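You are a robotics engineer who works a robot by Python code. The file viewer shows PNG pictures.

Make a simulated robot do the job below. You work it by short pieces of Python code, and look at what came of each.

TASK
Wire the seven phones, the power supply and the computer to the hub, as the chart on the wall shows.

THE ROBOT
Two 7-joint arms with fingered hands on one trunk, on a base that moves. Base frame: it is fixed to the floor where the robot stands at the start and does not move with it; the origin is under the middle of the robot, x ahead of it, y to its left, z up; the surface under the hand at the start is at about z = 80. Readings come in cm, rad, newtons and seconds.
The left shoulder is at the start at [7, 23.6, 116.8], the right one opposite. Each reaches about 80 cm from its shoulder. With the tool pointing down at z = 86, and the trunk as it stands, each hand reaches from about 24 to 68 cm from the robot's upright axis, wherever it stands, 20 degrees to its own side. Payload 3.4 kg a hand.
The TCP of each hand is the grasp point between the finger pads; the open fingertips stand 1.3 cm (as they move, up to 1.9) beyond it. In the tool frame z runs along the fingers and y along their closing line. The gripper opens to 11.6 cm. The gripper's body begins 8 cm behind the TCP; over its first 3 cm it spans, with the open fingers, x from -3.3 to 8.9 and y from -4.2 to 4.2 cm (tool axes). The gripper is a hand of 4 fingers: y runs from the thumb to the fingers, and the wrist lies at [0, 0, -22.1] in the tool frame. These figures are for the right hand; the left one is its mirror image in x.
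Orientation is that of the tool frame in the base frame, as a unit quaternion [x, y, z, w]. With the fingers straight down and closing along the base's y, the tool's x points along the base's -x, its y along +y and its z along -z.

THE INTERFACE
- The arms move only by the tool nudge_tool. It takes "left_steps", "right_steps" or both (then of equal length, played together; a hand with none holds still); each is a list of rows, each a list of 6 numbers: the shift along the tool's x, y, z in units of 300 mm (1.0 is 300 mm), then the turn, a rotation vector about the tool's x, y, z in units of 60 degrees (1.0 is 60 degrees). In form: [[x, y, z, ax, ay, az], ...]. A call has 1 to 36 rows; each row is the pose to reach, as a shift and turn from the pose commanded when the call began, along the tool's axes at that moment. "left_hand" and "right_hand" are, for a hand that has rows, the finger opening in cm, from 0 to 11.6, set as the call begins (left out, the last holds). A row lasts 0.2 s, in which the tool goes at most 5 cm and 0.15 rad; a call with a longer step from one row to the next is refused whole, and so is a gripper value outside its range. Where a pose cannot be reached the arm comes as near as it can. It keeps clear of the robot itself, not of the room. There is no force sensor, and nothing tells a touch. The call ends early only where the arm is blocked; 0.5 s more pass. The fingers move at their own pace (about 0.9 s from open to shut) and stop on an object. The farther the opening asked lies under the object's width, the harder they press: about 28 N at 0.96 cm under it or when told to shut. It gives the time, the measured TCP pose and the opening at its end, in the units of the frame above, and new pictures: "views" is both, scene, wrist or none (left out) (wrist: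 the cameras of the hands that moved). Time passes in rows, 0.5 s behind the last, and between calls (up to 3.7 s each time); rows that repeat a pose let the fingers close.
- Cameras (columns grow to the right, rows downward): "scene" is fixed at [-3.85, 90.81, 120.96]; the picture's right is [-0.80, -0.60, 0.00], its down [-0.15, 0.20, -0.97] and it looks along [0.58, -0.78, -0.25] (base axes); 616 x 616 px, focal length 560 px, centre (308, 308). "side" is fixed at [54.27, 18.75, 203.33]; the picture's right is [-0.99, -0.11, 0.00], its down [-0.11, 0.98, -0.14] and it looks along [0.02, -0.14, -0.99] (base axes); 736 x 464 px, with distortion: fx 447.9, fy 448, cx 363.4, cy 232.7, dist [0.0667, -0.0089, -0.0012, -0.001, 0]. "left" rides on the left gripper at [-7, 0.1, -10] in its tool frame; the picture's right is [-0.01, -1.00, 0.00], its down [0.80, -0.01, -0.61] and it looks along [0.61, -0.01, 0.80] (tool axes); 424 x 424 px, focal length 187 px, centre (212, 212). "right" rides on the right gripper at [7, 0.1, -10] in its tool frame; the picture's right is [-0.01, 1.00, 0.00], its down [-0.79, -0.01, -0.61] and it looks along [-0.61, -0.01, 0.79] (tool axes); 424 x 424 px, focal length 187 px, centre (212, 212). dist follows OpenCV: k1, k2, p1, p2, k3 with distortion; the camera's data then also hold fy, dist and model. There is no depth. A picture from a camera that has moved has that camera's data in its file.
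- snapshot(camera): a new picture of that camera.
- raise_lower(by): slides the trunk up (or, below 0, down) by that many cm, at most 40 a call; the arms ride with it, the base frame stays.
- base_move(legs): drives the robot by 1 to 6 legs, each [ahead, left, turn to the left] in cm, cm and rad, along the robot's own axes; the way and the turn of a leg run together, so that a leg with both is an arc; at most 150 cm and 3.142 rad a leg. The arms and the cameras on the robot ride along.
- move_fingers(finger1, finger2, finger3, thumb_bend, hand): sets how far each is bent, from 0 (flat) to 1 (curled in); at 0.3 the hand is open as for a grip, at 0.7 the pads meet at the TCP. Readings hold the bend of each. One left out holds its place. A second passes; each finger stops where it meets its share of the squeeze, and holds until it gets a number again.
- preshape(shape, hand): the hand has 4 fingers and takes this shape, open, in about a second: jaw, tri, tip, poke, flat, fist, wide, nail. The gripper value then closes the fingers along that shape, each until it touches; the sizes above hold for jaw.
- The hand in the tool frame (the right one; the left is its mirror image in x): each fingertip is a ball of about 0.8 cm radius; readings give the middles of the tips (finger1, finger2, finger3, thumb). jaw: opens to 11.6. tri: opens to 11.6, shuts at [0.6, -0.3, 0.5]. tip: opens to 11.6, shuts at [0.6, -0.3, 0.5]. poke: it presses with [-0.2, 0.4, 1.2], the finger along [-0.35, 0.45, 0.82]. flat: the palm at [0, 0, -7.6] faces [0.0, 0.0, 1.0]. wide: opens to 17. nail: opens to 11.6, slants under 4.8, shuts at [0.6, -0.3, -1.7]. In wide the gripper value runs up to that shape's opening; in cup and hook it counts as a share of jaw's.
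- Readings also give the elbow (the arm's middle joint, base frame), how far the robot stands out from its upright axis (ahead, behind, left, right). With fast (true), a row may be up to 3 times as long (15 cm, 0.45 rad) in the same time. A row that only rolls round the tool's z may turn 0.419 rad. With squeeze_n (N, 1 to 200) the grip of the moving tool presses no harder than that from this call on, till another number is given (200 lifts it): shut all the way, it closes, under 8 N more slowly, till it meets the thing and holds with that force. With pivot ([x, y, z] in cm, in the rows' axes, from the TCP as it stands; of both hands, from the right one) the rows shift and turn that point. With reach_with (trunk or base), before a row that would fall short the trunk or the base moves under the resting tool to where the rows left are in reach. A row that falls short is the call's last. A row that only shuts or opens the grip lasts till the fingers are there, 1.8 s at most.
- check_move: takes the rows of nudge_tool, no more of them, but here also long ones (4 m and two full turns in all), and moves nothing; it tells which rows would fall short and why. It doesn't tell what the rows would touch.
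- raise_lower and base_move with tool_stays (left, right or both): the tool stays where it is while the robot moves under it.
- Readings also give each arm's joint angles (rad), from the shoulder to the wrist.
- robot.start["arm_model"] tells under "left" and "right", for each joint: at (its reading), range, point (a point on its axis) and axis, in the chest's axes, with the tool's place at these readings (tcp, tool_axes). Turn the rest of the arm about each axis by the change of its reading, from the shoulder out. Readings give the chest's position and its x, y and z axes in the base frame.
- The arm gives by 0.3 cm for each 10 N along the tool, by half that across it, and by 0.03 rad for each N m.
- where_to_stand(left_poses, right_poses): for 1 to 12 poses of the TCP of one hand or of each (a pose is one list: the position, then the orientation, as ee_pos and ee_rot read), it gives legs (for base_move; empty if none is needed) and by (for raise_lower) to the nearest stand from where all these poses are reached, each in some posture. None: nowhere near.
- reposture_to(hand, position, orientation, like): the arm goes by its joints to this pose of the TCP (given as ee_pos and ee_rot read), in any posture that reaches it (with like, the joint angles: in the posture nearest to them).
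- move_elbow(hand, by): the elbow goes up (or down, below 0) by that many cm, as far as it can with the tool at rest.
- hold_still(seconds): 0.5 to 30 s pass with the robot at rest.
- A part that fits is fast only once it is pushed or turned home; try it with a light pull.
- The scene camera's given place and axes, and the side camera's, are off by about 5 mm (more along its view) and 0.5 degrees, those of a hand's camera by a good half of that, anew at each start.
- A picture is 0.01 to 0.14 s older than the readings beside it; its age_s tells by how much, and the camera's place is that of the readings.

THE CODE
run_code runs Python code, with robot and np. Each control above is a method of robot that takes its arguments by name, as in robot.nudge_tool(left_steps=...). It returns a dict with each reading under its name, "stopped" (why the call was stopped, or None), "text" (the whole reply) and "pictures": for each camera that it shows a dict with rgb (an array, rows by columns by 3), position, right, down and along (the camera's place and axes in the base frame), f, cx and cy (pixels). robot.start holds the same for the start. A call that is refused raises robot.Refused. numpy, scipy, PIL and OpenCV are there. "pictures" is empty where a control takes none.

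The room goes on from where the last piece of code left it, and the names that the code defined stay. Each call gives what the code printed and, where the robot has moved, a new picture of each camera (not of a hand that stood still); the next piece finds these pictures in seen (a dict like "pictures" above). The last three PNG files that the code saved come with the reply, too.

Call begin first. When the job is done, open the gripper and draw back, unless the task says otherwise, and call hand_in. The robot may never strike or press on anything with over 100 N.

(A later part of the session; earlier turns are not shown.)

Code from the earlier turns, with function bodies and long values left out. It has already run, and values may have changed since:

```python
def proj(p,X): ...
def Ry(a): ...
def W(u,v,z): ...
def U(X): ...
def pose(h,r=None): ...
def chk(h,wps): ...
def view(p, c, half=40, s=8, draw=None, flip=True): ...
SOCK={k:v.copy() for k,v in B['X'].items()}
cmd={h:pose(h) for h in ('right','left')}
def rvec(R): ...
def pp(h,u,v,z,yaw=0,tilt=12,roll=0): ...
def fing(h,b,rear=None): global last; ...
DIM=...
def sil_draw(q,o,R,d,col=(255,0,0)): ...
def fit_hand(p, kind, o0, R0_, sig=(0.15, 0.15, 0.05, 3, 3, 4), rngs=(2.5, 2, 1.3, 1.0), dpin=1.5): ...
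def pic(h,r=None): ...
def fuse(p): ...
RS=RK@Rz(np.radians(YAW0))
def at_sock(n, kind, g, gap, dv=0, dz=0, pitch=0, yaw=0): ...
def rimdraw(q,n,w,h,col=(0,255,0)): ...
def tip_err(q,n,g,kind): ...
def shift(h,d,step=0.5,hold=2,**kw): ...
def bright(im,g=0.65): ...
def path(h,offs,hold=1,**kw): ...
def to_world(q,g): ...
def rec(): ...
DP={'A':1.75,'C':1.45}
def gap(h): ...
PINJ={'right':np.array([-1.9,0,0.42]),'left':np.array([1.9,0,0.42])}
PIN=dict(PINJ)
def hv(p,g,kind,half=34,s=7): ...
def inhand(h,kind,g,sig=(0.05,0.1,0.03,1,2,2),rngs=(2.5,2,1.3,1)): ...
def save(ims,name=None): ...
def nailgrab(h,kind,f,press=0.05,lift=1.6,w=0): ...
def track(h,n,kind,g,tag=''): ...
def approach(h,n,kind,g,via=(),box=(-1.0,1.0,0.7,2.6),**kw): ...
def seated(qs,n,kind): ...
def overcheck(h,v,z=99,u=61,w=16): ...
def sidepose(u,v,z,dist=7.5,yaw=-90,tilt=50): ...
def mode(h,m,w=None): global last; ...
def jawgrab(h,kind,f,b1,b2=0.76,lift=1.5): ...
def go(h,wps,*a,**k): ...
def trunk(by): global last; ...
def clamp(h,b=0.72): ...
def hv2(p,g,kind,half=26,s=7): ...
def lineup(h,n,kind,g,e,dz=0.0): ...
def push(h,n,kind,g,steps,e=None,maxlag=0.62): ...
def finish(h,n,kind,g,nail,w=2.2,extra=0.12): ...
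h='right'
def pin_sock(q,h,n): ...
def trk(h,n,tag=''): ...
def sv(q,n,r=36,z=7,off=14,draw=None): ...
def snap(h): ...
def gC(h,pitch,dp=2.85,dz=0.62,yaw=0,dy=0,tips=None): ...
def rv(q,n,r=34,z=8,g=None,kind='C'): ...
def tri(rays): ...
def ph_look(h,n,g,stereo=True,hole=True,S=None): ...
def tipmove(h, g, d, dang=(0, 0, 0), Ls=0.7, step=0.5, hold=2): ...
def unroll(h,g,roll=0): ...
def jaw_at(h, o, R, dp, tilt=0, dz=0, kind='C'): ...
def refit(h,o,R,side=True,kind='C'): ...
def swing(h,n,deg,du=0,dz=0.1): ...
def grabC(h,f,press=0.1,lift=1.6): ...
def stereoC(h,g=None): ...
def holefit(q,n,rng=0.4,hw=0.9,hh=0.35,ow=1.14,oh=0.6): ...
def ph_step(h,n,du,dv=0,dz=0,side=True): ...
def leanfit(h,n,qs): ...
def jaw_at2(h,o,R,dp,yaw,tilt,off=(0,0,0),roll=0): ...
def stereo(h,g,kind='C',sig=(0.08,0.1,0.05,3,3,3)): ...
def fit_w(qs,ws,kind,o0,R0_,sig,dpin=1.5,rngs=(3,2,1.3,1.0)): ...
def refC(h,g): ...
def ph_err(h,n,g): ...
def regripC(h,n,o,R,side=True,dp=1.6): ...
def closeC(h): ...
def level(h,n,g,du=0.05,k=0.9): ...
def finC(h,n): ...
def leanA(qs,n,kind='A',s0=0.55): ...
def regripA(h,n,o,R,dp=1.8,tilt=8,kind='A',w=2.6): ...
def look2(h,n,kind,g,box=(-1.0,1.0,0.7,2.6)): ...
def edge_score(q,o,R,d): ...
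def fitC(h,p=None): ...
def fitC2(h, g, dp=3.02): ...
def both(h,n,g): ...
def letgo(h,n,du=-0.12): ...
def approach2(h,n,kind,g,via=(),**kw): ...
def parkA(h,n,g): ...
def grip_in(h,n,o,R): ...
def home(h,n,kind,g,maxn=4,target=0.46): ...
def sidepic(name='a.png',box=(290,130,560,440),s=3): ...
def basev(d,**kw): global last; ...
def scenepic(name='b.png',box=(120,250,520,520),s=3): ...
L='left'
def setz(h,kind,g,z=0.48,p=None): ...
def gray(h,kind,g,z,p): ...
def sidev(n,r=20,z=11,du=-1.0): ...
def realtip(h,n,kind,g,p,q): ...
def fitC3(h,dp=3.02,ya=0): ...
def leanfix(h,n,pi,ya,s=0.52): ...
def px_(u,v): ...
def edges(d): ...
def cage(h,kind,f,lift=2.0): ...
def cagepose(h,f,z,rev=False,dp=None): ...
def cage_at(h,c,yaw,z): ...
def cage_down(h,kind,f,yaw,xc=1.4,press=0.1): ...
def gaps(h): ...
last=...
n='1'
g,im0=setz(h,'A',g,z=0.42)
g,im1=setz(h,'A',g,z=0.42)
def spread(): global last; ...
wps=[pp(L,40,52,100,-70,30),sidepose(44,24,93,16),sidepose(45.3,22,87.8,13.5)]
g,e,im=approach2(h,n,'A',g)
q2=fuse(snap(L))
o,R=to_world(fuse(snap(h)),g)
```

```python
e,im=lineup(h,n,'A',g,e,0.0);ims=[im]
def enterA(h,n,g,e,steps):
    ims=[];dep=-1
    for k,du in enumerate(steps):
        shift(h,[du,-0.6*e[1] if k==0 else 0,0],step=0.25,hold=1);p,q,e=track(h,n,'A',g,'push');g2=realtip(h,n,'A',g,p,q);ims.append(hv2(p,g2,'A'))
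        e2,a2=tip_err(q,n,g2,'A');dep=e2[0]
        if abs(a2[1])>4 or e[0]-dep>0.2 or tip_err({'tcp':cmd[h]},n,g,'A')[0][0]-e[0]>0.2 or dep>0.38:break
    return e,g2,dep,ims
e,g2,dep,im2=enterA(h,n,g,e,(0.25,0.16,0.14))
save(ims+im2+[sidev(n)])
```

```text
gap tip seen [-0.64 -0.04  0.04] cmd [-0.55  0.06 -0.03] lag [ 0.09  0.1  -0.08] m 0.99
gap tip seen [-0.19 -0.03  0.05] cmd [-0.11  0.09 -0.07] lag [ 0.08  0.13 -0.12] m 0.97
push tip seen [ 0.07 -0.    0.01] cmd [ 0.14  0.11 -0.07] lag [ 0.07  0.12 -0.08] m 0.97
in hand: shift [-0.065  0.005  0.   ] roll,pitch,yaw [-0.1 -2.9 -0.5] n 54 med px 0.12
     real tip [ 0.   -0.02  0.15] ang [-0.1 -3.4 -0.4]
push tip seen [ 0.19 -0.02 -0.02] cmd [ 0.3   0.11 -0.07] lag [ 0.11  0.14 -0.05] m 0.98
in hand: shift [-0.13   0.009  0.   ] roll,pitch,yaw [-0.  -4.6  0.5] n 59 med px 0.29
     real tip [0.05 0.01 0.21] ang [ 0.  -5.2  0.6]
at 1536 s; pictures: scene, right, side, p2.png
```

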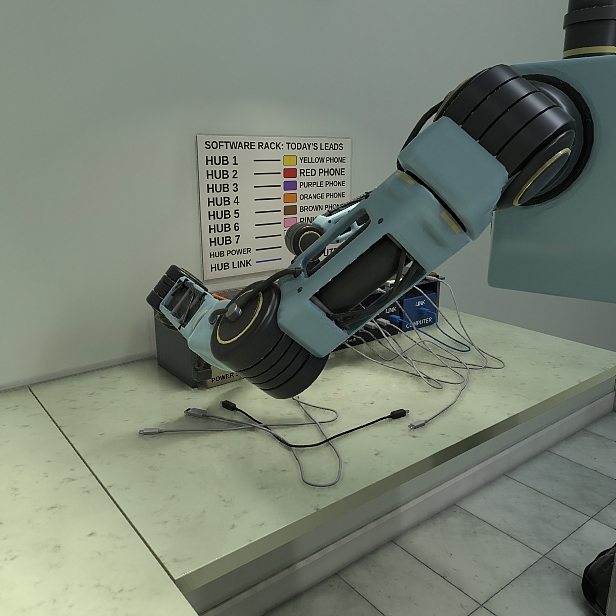

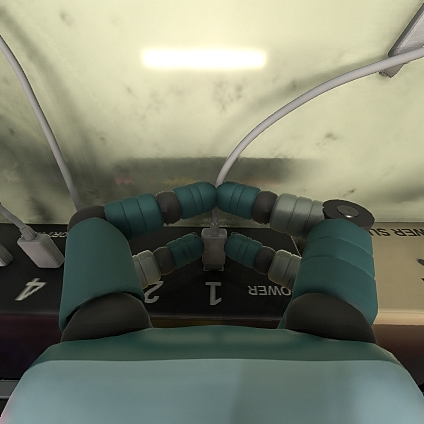

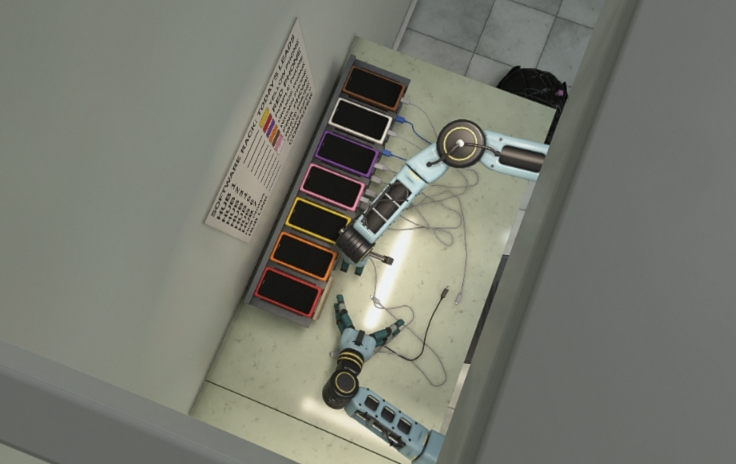

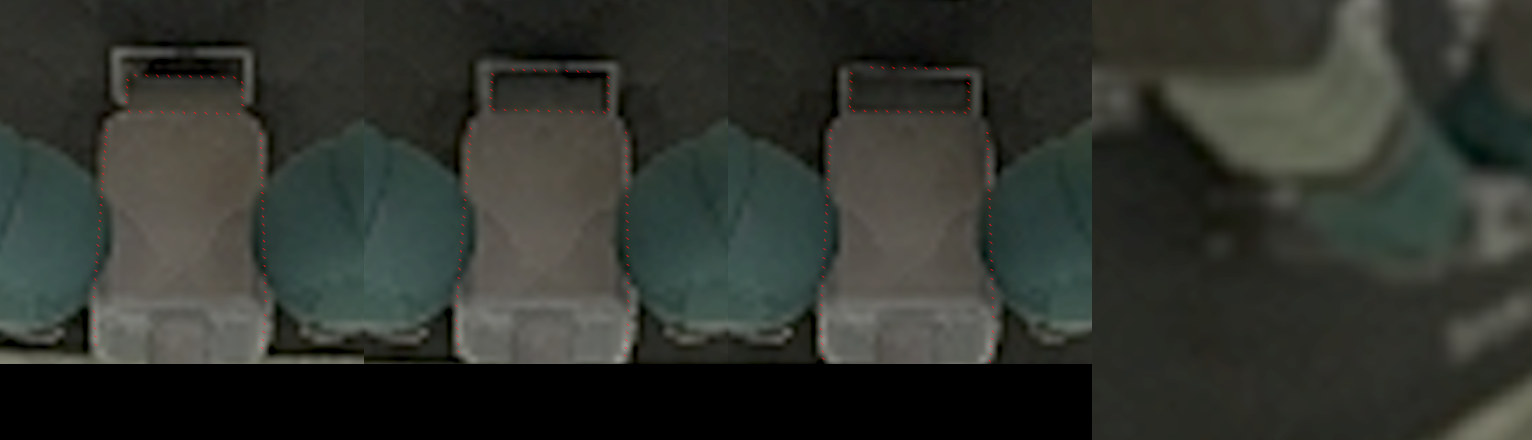

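```python
ims=push(h,n,'A',g,(0.14,0.13),None,maxlag=0.25);save(ims+[sidev(n)])
```

```text
push tip seen [ 0.32  0.03 -0.02] cmd [ 0.44  0.11 -0.07] lag [ 0.12  0.09 -0.05] m 0.97
push tip seen [0.39 0.06 0.08] cmd [ 0.57  0.11 -0.07] lag [ 0.18  0.05 -0.15] m 0.97
at 1537 s; pictures: scene, side, p3.png
```

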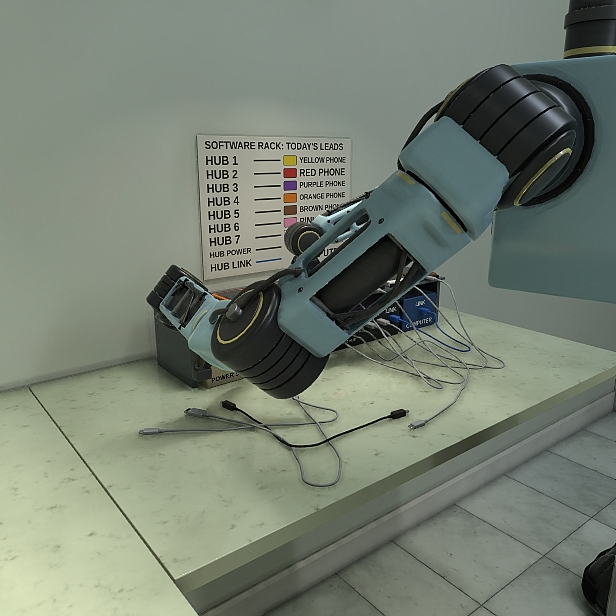

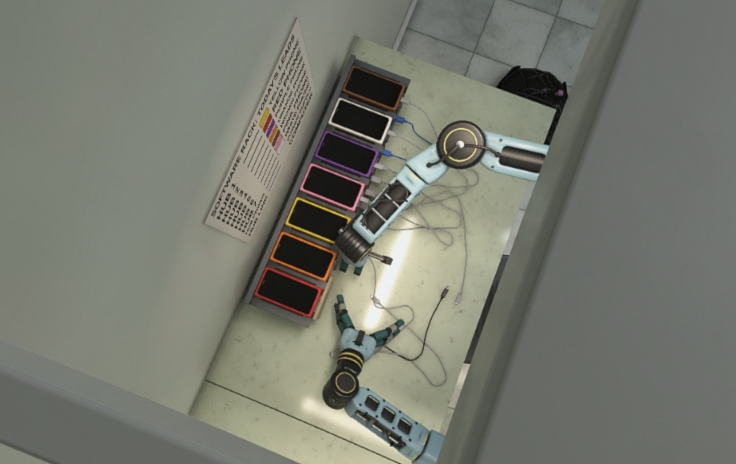

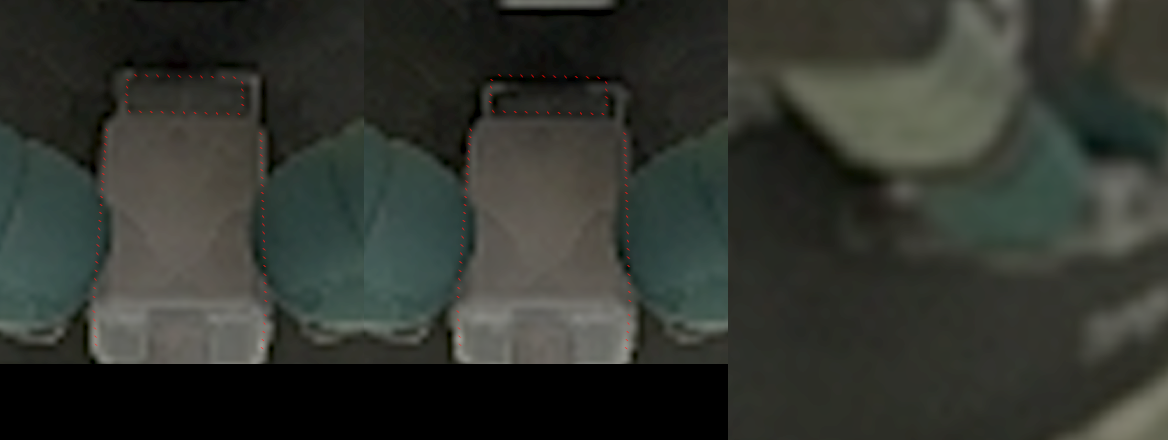

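```python
shift(h,[-0.15,0,0.03],hold=0);shift(h,[0,0,0],w=2.6,hold=6)
p,qa,e=track(h,n,'A',g,'open');save([bright(view(p,(222,205),75,4),.7),sidev(n,28,10,-3)])
```

```text
open tip seen [0.42 0.04 0.05] cmd [ 0.42  0.11 -0.04] lag [-0.01  0.07 -0.09] m 0.98
at 1540 s; pictures: scene, right, side, p4.png
```

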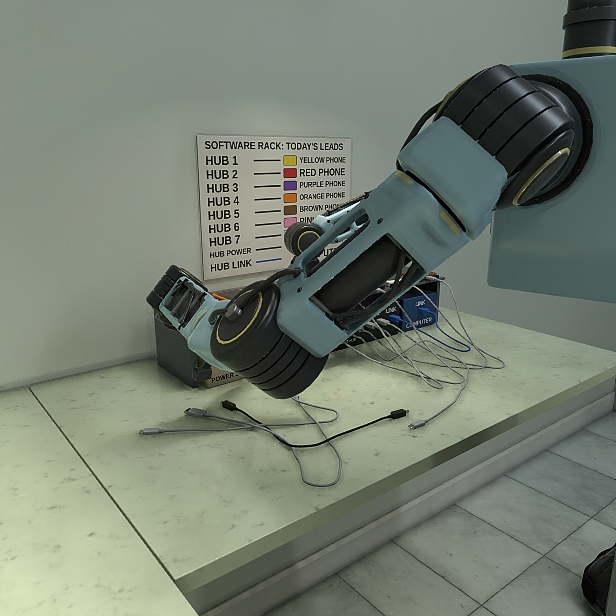

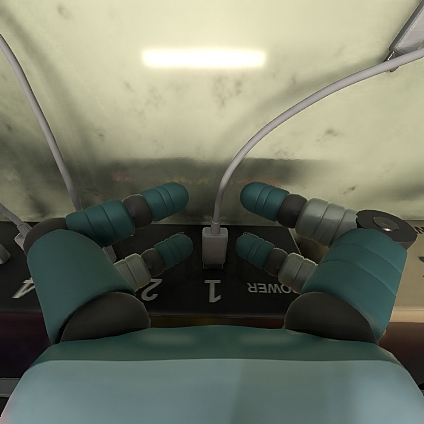

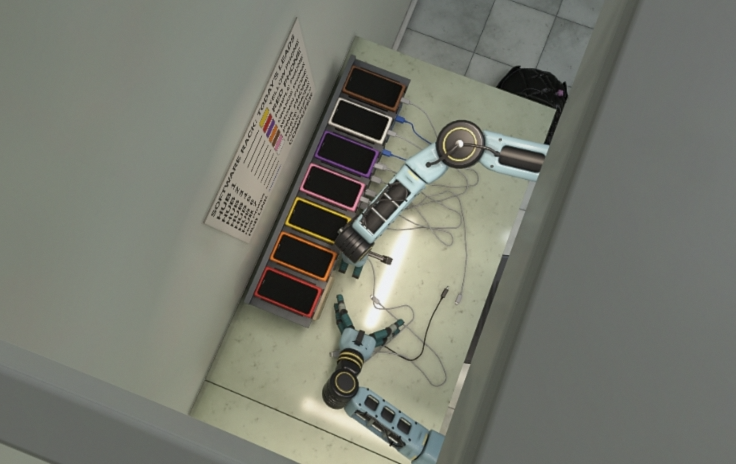

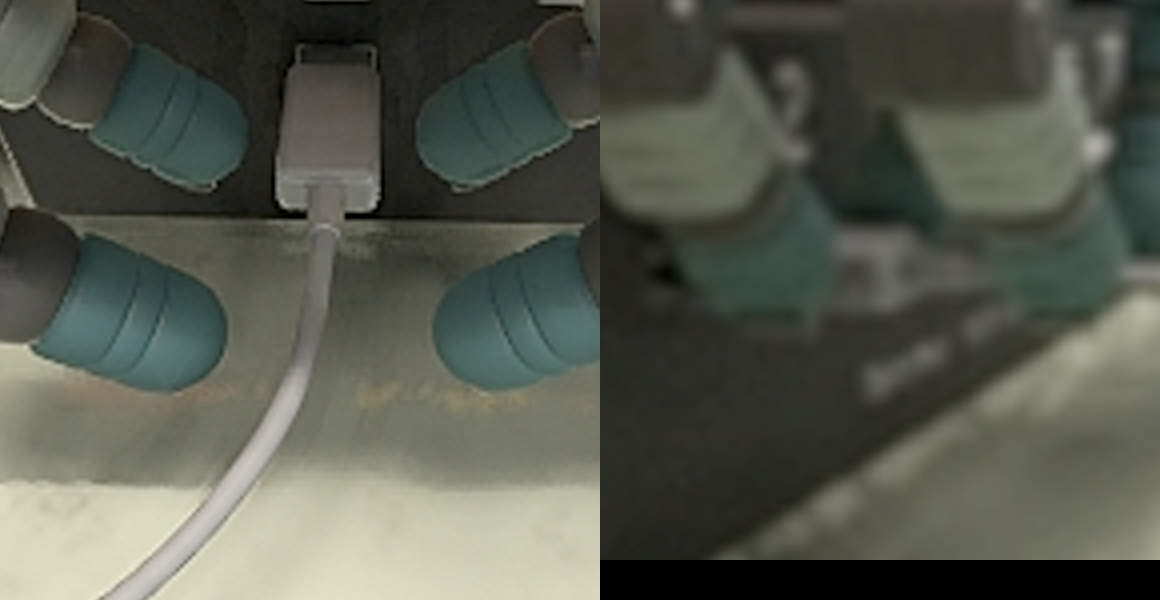

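```python
path(h,[(-0.1,0,0.8),(-0.3,0,1.7),(-0.5,0,2.6)])
R=RS@Ry(np.radians(-0.5));o=W(*SOCK[n])-R[:,0]*0.58
g,e,ims=regripA(h,n,o,R);save(ims+[sidev(n,du=-2)])
```

```text
pinch in plug [-1.79 -0.07  0.89] 0.97
 pinch in plug [-1.77  0.12 -0.07] 0.97
at 1549 s; pictures: scene, right, side, p5.png
```

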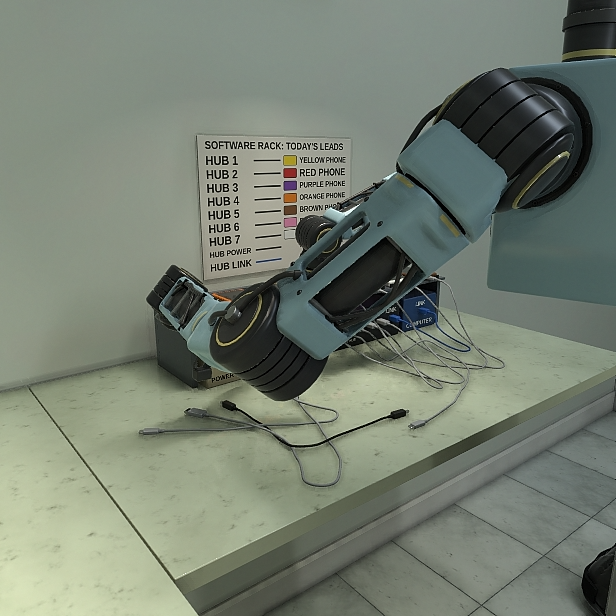

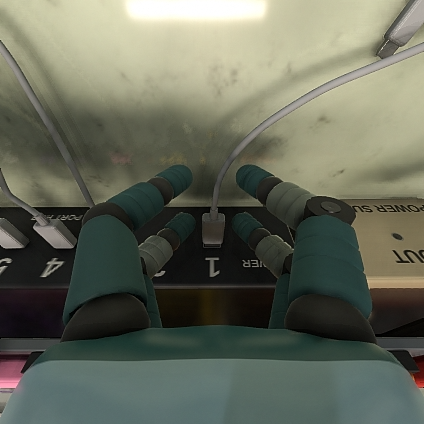

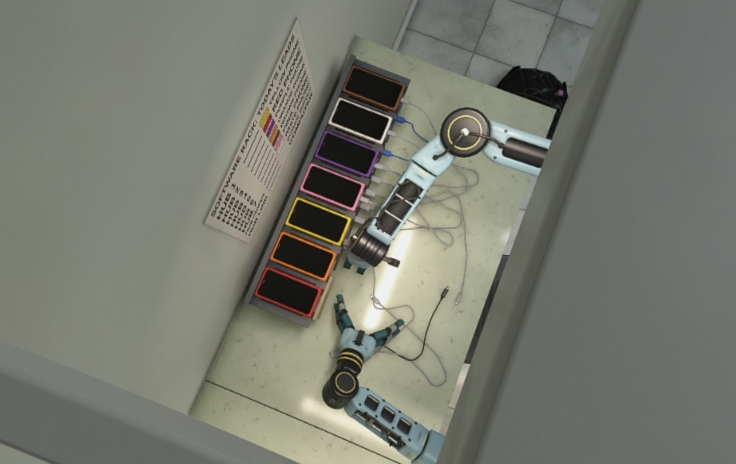

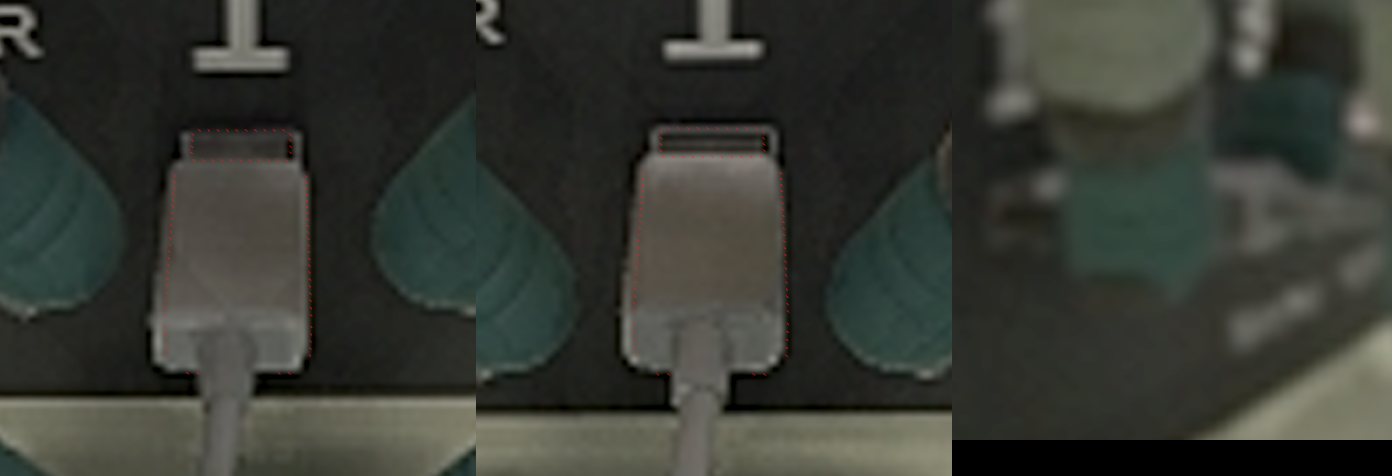

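```python
g,im=grip_in(h,n,o,R);DP['A']=1.75
path(h,[(-0.3,0,0),(-0.6,0,0),(-1.2,0,0),(-2,0,0),(-3,0,0)])
p=pic(h);g=fit_hand(p,'A',*g,sig=(0.03,0.1,0.005,1,1.5,2),dpin=1.75);t=p['tips'];print((g[1].T@((t[1]+t[2])/2-g[0])).round(2),gap(h))
ims=[im,hv(p,g,'A')]
n='2'
wps=[at_sock('1','A',g,4,dz=1.0,dv=-1),at_sock('2','A',g,4,dz=1.0),at_sock('2','A',g,1.3)]
print(chk(h,wps));go(h,wps,step=0.7)
p=pic(h);g=fit_hand(p,'A',*g,sig=(0.01,0.1,0.004,1,1.5,2),dpin=1.75)
e,im=look2(h,n,'A',g)
q2=fuse(snap(L));o_,R_=to_world(fuse(snap(h)),g)
save(ims+[im,bright(view(q2,proj(q2,o_-R_[:,0]*0.2)[0],20,12,sil_draw(q2,o_,R_,DIM['A'])+rimdraw(q2,n,1.4,0.66)),.7)])
```

```text
gaps 1.02 -0.53
in hand: shift [0.092 0.068 0.002] roll,pitch,yaw [ 0.4  0.5 -0.2] n 55 med px 0.25
[-1.9   0.05  0.02] 1.02
every row is in reach
right fingertips at the last pose, as now bent (base frame): [[53.1, 4.7, 84.2], [56.8, 4.2, 84.9], [56.2, 1.8, 84.9], [52.9, 3.7, 84.3]]
right pinch [53.683 18.199 84.873] err [0.016 0.127 0.078] deg [ 0.12 -0.37 -0.24]
in hand: shift [0.002 0.022 0.001] roll,pitch,yaw [ 0.1 -0.4 -0.2] n 57 med px 0.26
 tip vs 2: seen [-1.34  0.01  0.09] read [-1.29  0.03  0.18] cmd [-1.29  0.04  0.05] ang [ 0.3 -0.7 -0.5] r2 0.9
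at 1557 s; pictures: scene, right, side, p6.png
```

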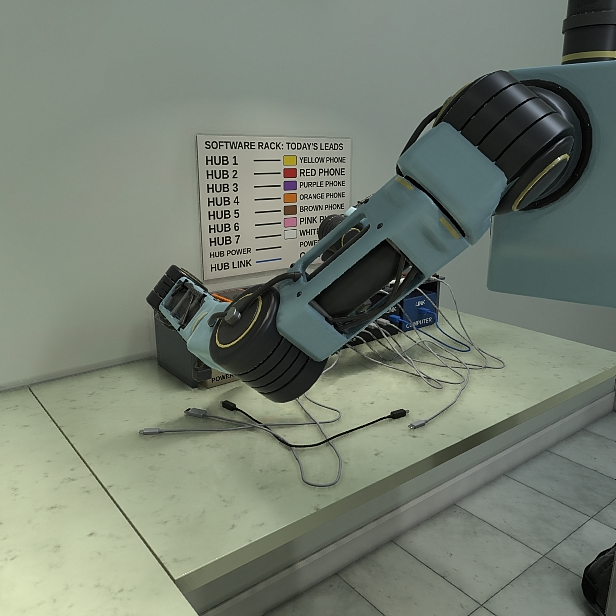

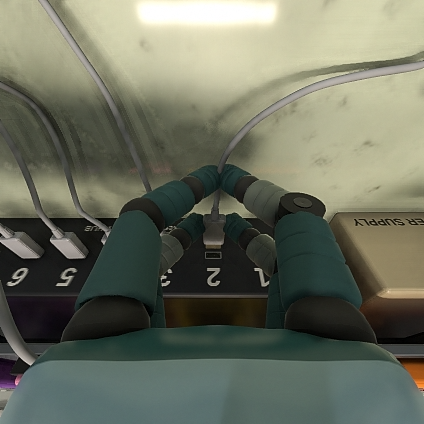

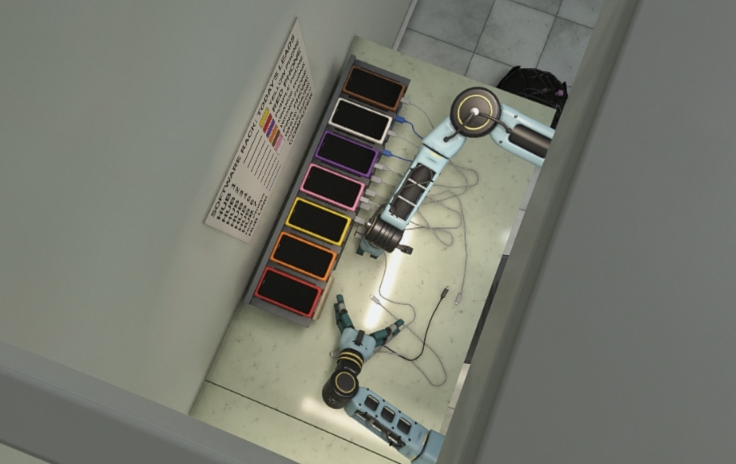

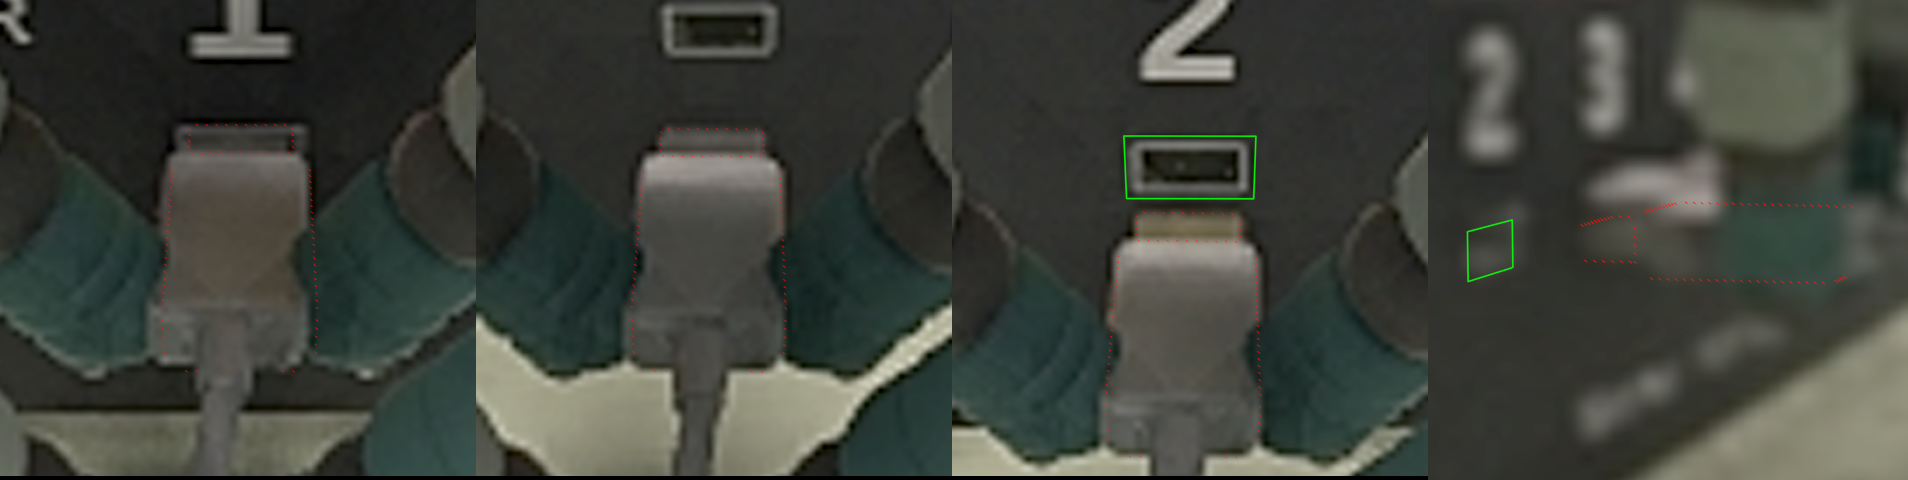

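```python
e,im=lineup(h,n,'A',g,e,0.0)
ims=[im]+push(h,n,'A',g,(0.35,0.25,0.25,0.2),e,maxlag=0.35);save(ims)
```

```text
gap tip seen [-0.62  0.01 -0.01] cmd [-0.55  0.03 -0.05] lag [ 0.07  0.02 -0.04] m 0.98
gap tip seen [-0.15 -0.05 -0.  ] cmd [-0.13  0.02 -0.04] lag [ 0.02  0.07 -0.04] m 0.97
push tip seen [ 0.09 -0.03 -0.07] cmd [ 0.22  0.06 -0.04] lag [0.12 0.08 0.03] m 0.98
push tip seen [ 0.34  0.02 -0.04] cmd [ 0.47  0.06 -0.04] lag [ 0.12  0.04 -0.  ] m 0.98
push tip seen [ 0.5  -0.   -0.04] cmd [ 0.72  0.06 -0.04] lag [0.21 0.06 0.  ] m 0.98
push tip seen [ 0.5   0.01 -0.04] cmd [ 0.92  0.06 -0.04] lag [0.41 0.05 0.  ] m 0.98
at 1563 s; pictures: scene, right, side, p0.png
```

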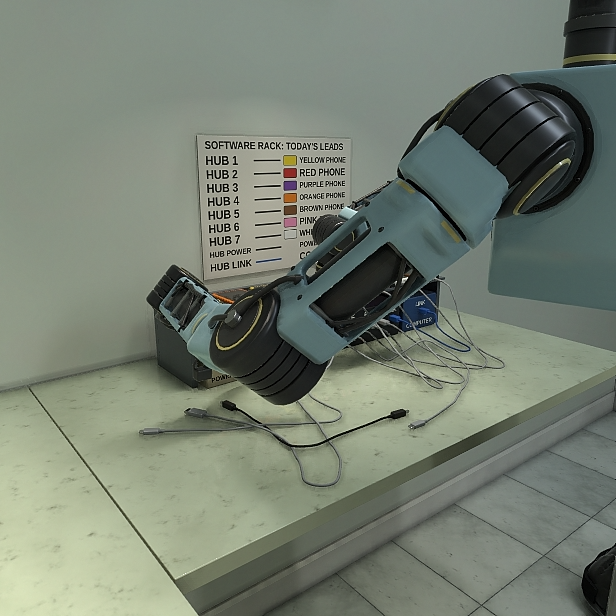

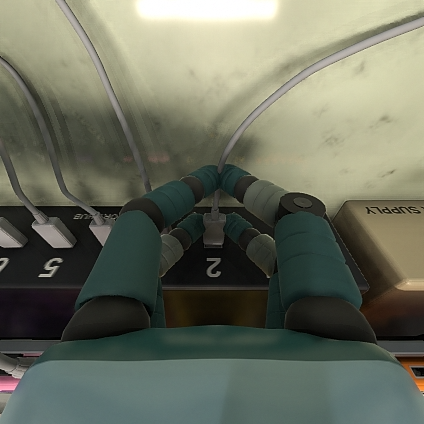

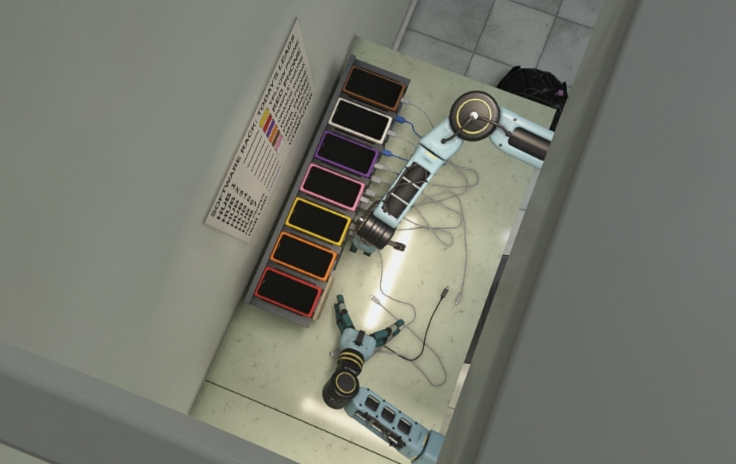

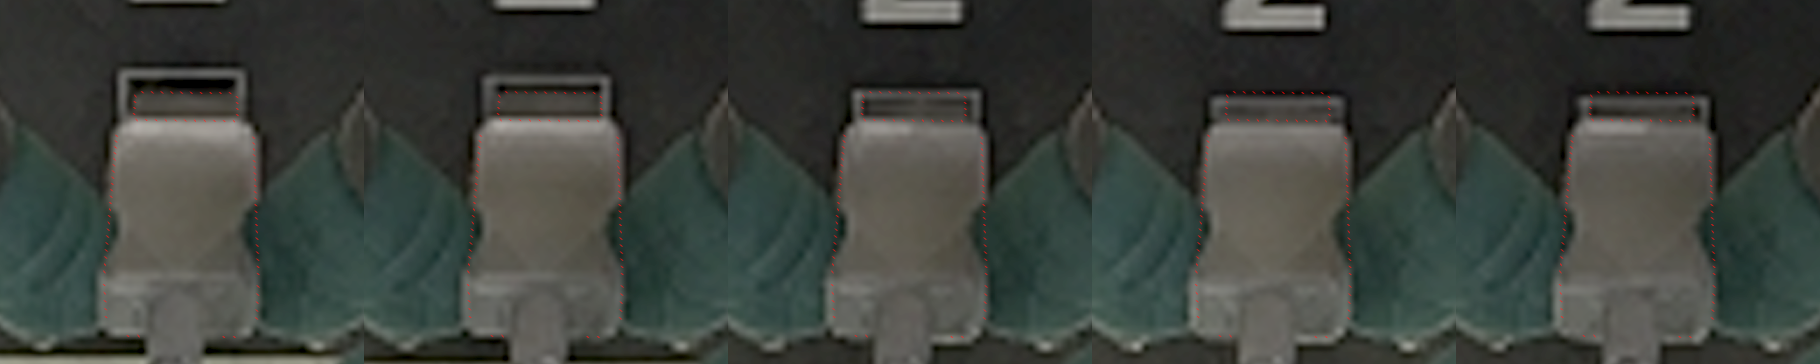

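```python
ims=push(h,n,'A',g,(0.12,0.12),None,maxlag=0.6);save(ims+[sidev(n,20,11,-1.5)]);print(gaps(h))
```

```text
push tip seen [ 0.58  0.01 -0.04] cmd [ 1.04  0.06 -0.04] lag [0.45 0.05 0.  ] m 0.94
push tip seen [ 0.89  0.05 -0.1 ] cmd [ 1.16  0.06 -0.04] lag [0.26 0.01 0.06] m 0.98
(np.float64(1.02), np.float64(-0.53))
at 1564 s; pictures: scene, right, side, p1.png
```

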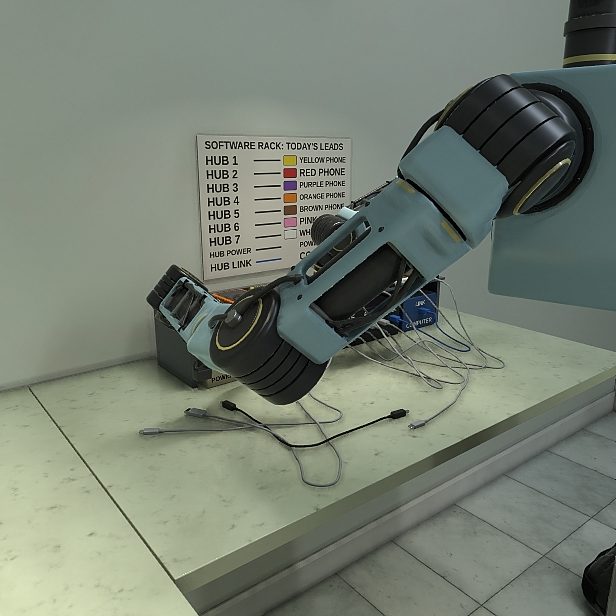

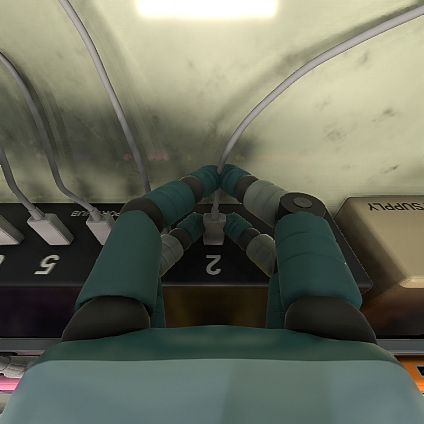

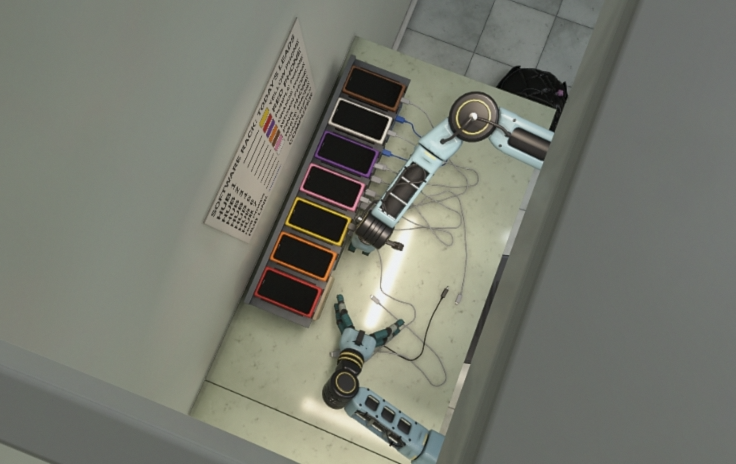

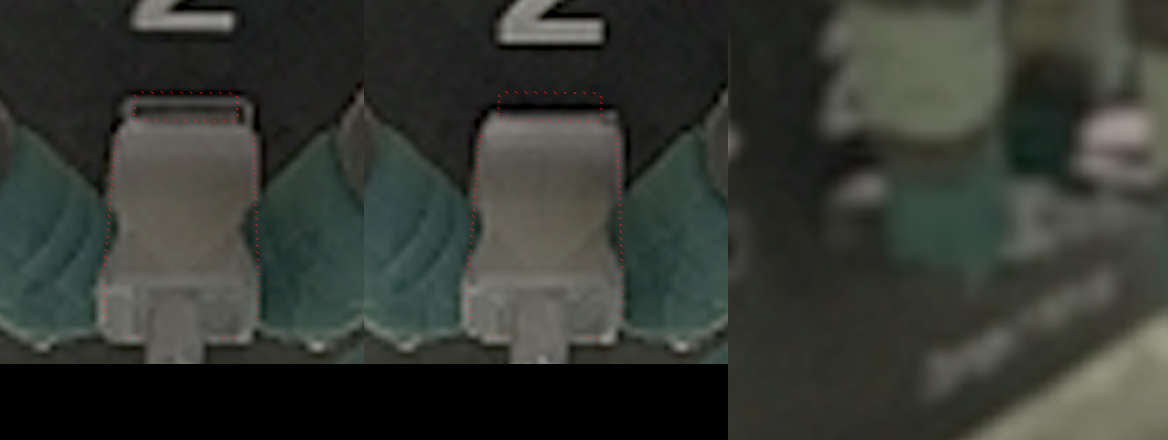

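```python
ims=home(h,n,'A',g,maxn=4,target=0.52);save(ims)
```

```text
home tip seen [ 1.05  0.03 -0.04] cmd [ 1.29  0.06 -0.04] lag [0.24 0.03 0.  ] m 0.98
in hand: shift [-0.083  0.016  0.   ] roll,pitch,yaw [ 0.  -0.1 -1.2] n 37 med px 0.3
     real depth 0.97
home tip seen [ 1.08  0.03 -0.05] cmd [ 1.42  0.06 -0.04] lag [0.33 0.02 0.01] m 0.98
in hand: shift [-0.096  0.018  0.   ] roll,pitch,yaw [-0.  -0.2 -1.1] n 36 med px 0.24
     real depth 0.99
home tip seen [ 1.09  0.04 -0.06] cmd [ 1.55  0.06 -0.04] lag [0.46 0.02 0.02] m 0.98
in hand: shift [-0.094  0.021  0.   ] roll,pitch,yaw [-0.  -0.1 -1. ] n 36 med px 0.17
     real depth 1.0
home tip seen [ 1.12  0.   -0.07] cmd [ 1.68  0.06 -0.04] lag [0.56 0.05 0.03] m 0.98
in hand: shift [-0.093  0.018  0.   ] roll,pitch,yaw [-0.  -0.1  0.4] n 31 med px 0.13
     real depth 1.03
at 1566 s; pictures: scene, side, p2.png
```

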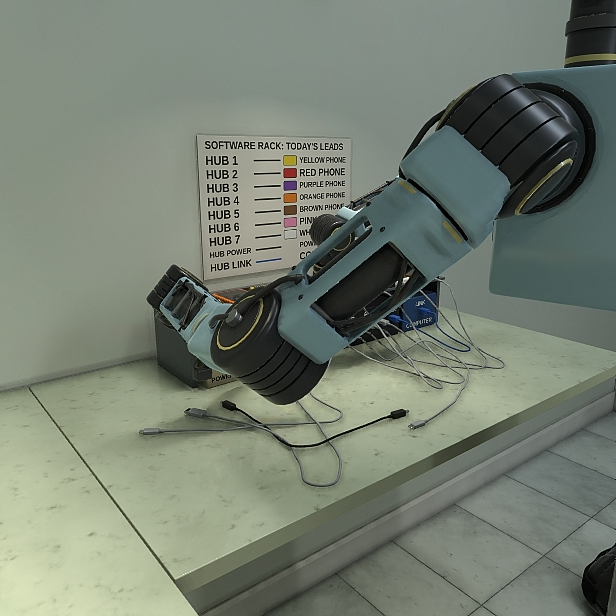

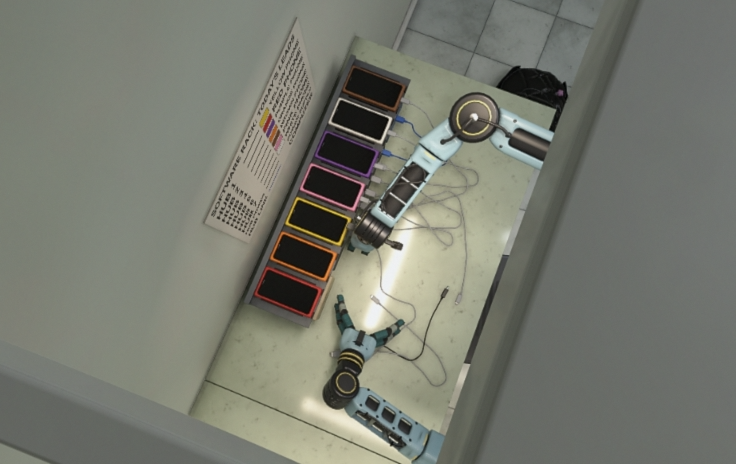

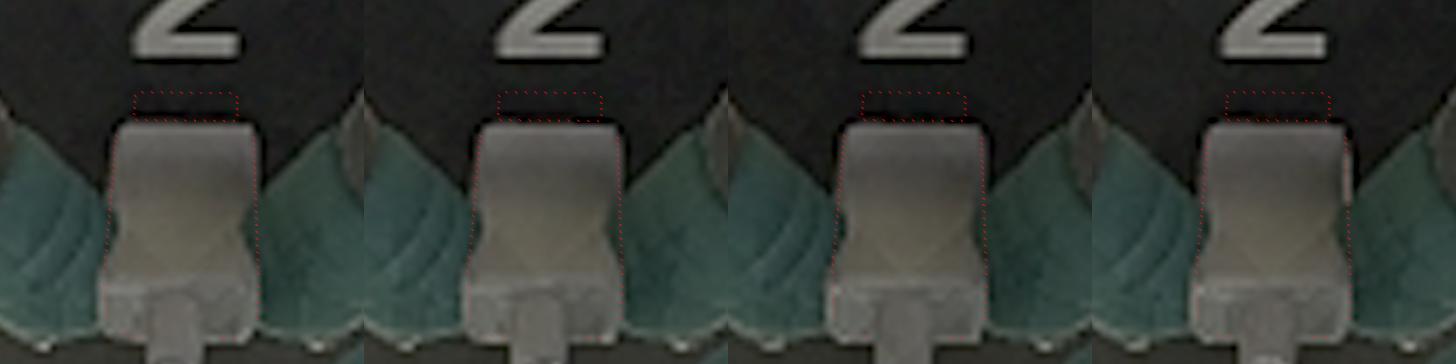

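```python
ims=finish(h,n,'A',g,True,w=2.3,extra=0.0);save(ims)
```

```text
home? tip seen [ 1.12  0.02 -0.08] cmd [ 1.68  0.06 -0.04] lag [0.56 0.03 0.04] m 0.98
pull  tip seen [ 1.05  0.01 -0.11] cmd [ 0.9   0.06 -0.04] lag [-0.15  0.04  0.07] m 0.97
open  tip seen [ 1.04 -0.04 -0.11] cmd [ 1.05  0.06 -0.04] lag [0.01 0.09 0.07] m 0.98
up    tip seen [0.18 0.01 2.45] cmd [0.25 0.06 2.56] lag [0.07 0.05 0.11] m 0.96
fit: shift [-0.25   0.009  0.151] roll,pitch,yaw [ 0.3  1.6 -0.1] n [69, 69] med px 0.2
body front from face [-0.25  0.01  0.15]
at 1572 s; pictures: scene, right, side, p3.png
```

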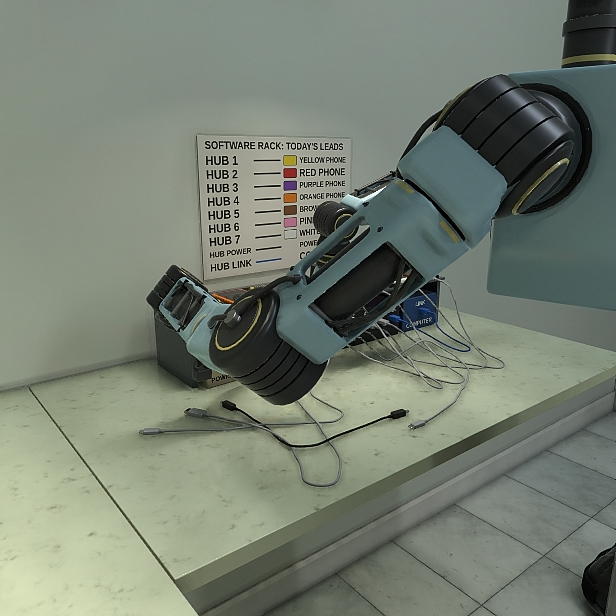

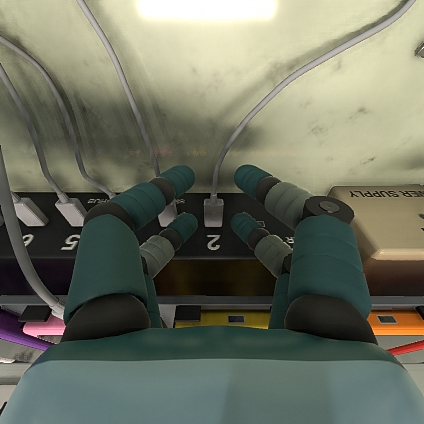

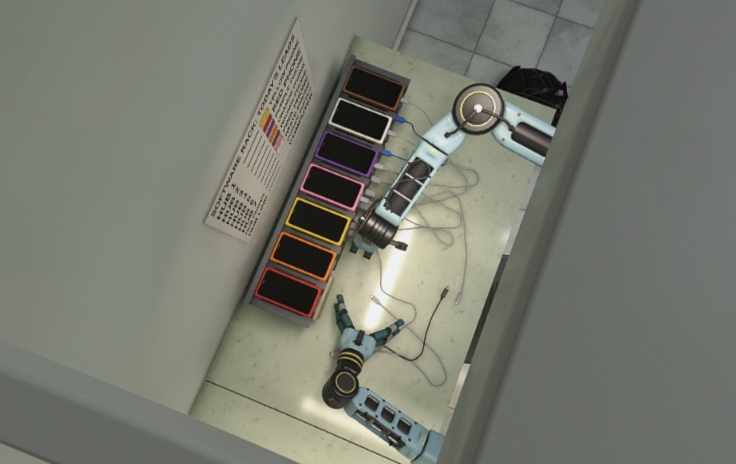

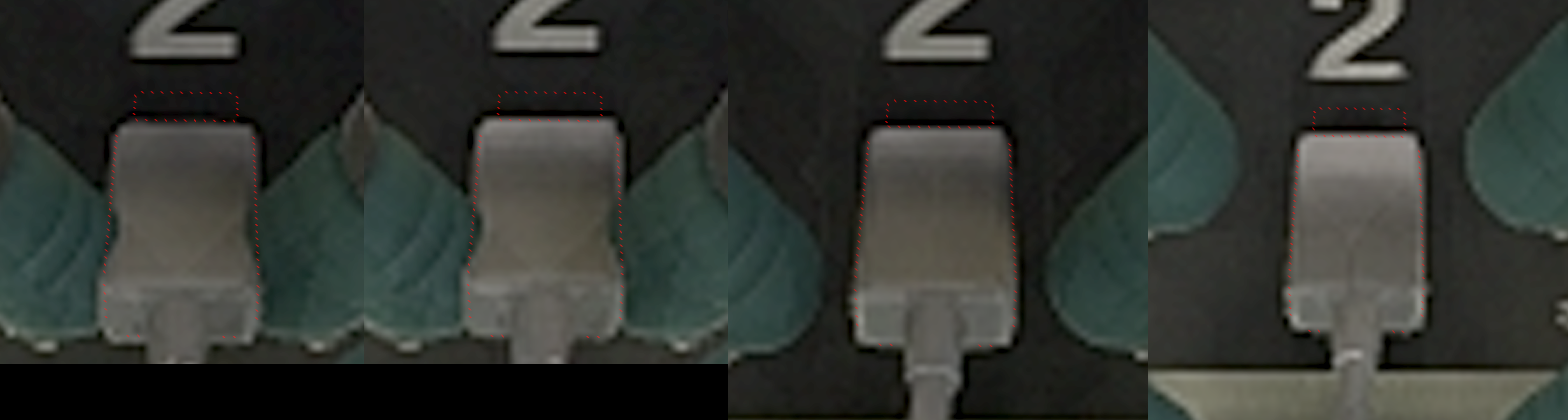

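```python
go(h,[pp(h,54,19.5,89,0,4),pp(h,52.5,22,89,0,0)],step=1.0)
mode(h,'nail',1.3);shift(h,[0,0,0],squeeze_n=5,hold=1)
S=SOCK['1'];u0=S[0]-0.55-1.9
go(h,[pp(h,u0,S[1],88,0,0),pp(h,u0,S[1],S[2]+0.45+1.0,0,0)],step=0.7)
ims=[]
for k in range(7):
    p=pic(h);q=fuse(p);t=p['tips'];e=pin_sock(q,h,'1');print('z',round(pin_sock({'tcp':cmd[h]},h,'1')[2],2),'seen',e.round(2),'tips',t[1,1:],t[2,1:],t[0,1:],t[3,1:],'roll',np.degrees(rvec(cmd[h][1].T@q['tcp'][1])).round(1))
    if k in (0,4,6): ims.append(bright(view(p,(160,240),70,4),.7))
    if k<6: shift(h,[0,0,-0.2],step=0.2,hold=1)
save(ims);shift(h,[0,0,1.5])
```

```text
right pinch [52.503 21.852 89.092] err [ 0.    -0.158  0.08 ] deg [-0.07 -0.36  0.31]
right pinch [55.442 22.061 86.388] err [0.087 0.007 0.085] deg [-0.08 -0.24 -0.14]
z 1.47 seen [-2.38 -0.05  1.52] tips [ 1.54 -1.73] [-1.51 -1.89] [ 1.4  -1.87] [-1.47 -1.78] roll [ 0.  -0.1  0.1]
z 1.27 seen [-2.48  0.03  1.27] tips [ 1.54 -1.73] [-1.51 -1.89] [ 1.4  -1.87] [-1.47 -1.78] roll [ 0.1 -0.1  0.1]
z 1.07 seen [-2.44  0.01  1.03] tips [ 1.54 -1.73] [-1.51 -1.89] [ 1.4  -1.87] [-1.47 -1.78] roll [ 0.  -0.1  0.1]
z 0.87 seen [-2.35  0.01  0.87] tips [ 1.54 -1.73] [-1.51 -1.89] [ 1.4  -1.87] [-1.47 -1.78] roll [-0.  -0.1  0.1]
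z 0.67 seen [-2.47 -0.06  0.68] tips [ 1.54 -1.73] [-1.51 -1.89] [ 1.4  -1.87] [-1.47 -1.78] roll [-0.  -0.1  0.1]
z 0.47 seen [-2.41 -0.    0.47] tips [ 1.54 -1.73] [-1.51 -1.89] [ 1.4  -1.87] [-1.47 -1.78] roll [ 0.  -0.1  0.1]
z 0.27 seen [-2.43 -0.    0.33] tips [ 1.54 -1.73] [-1.51 -1.89] [ 1.4  -1.87] [-1.47 -1.78] roll [-0.1 -0.1  0.1]
at 1586 s; pictures: scene, right, side, p4.png
```

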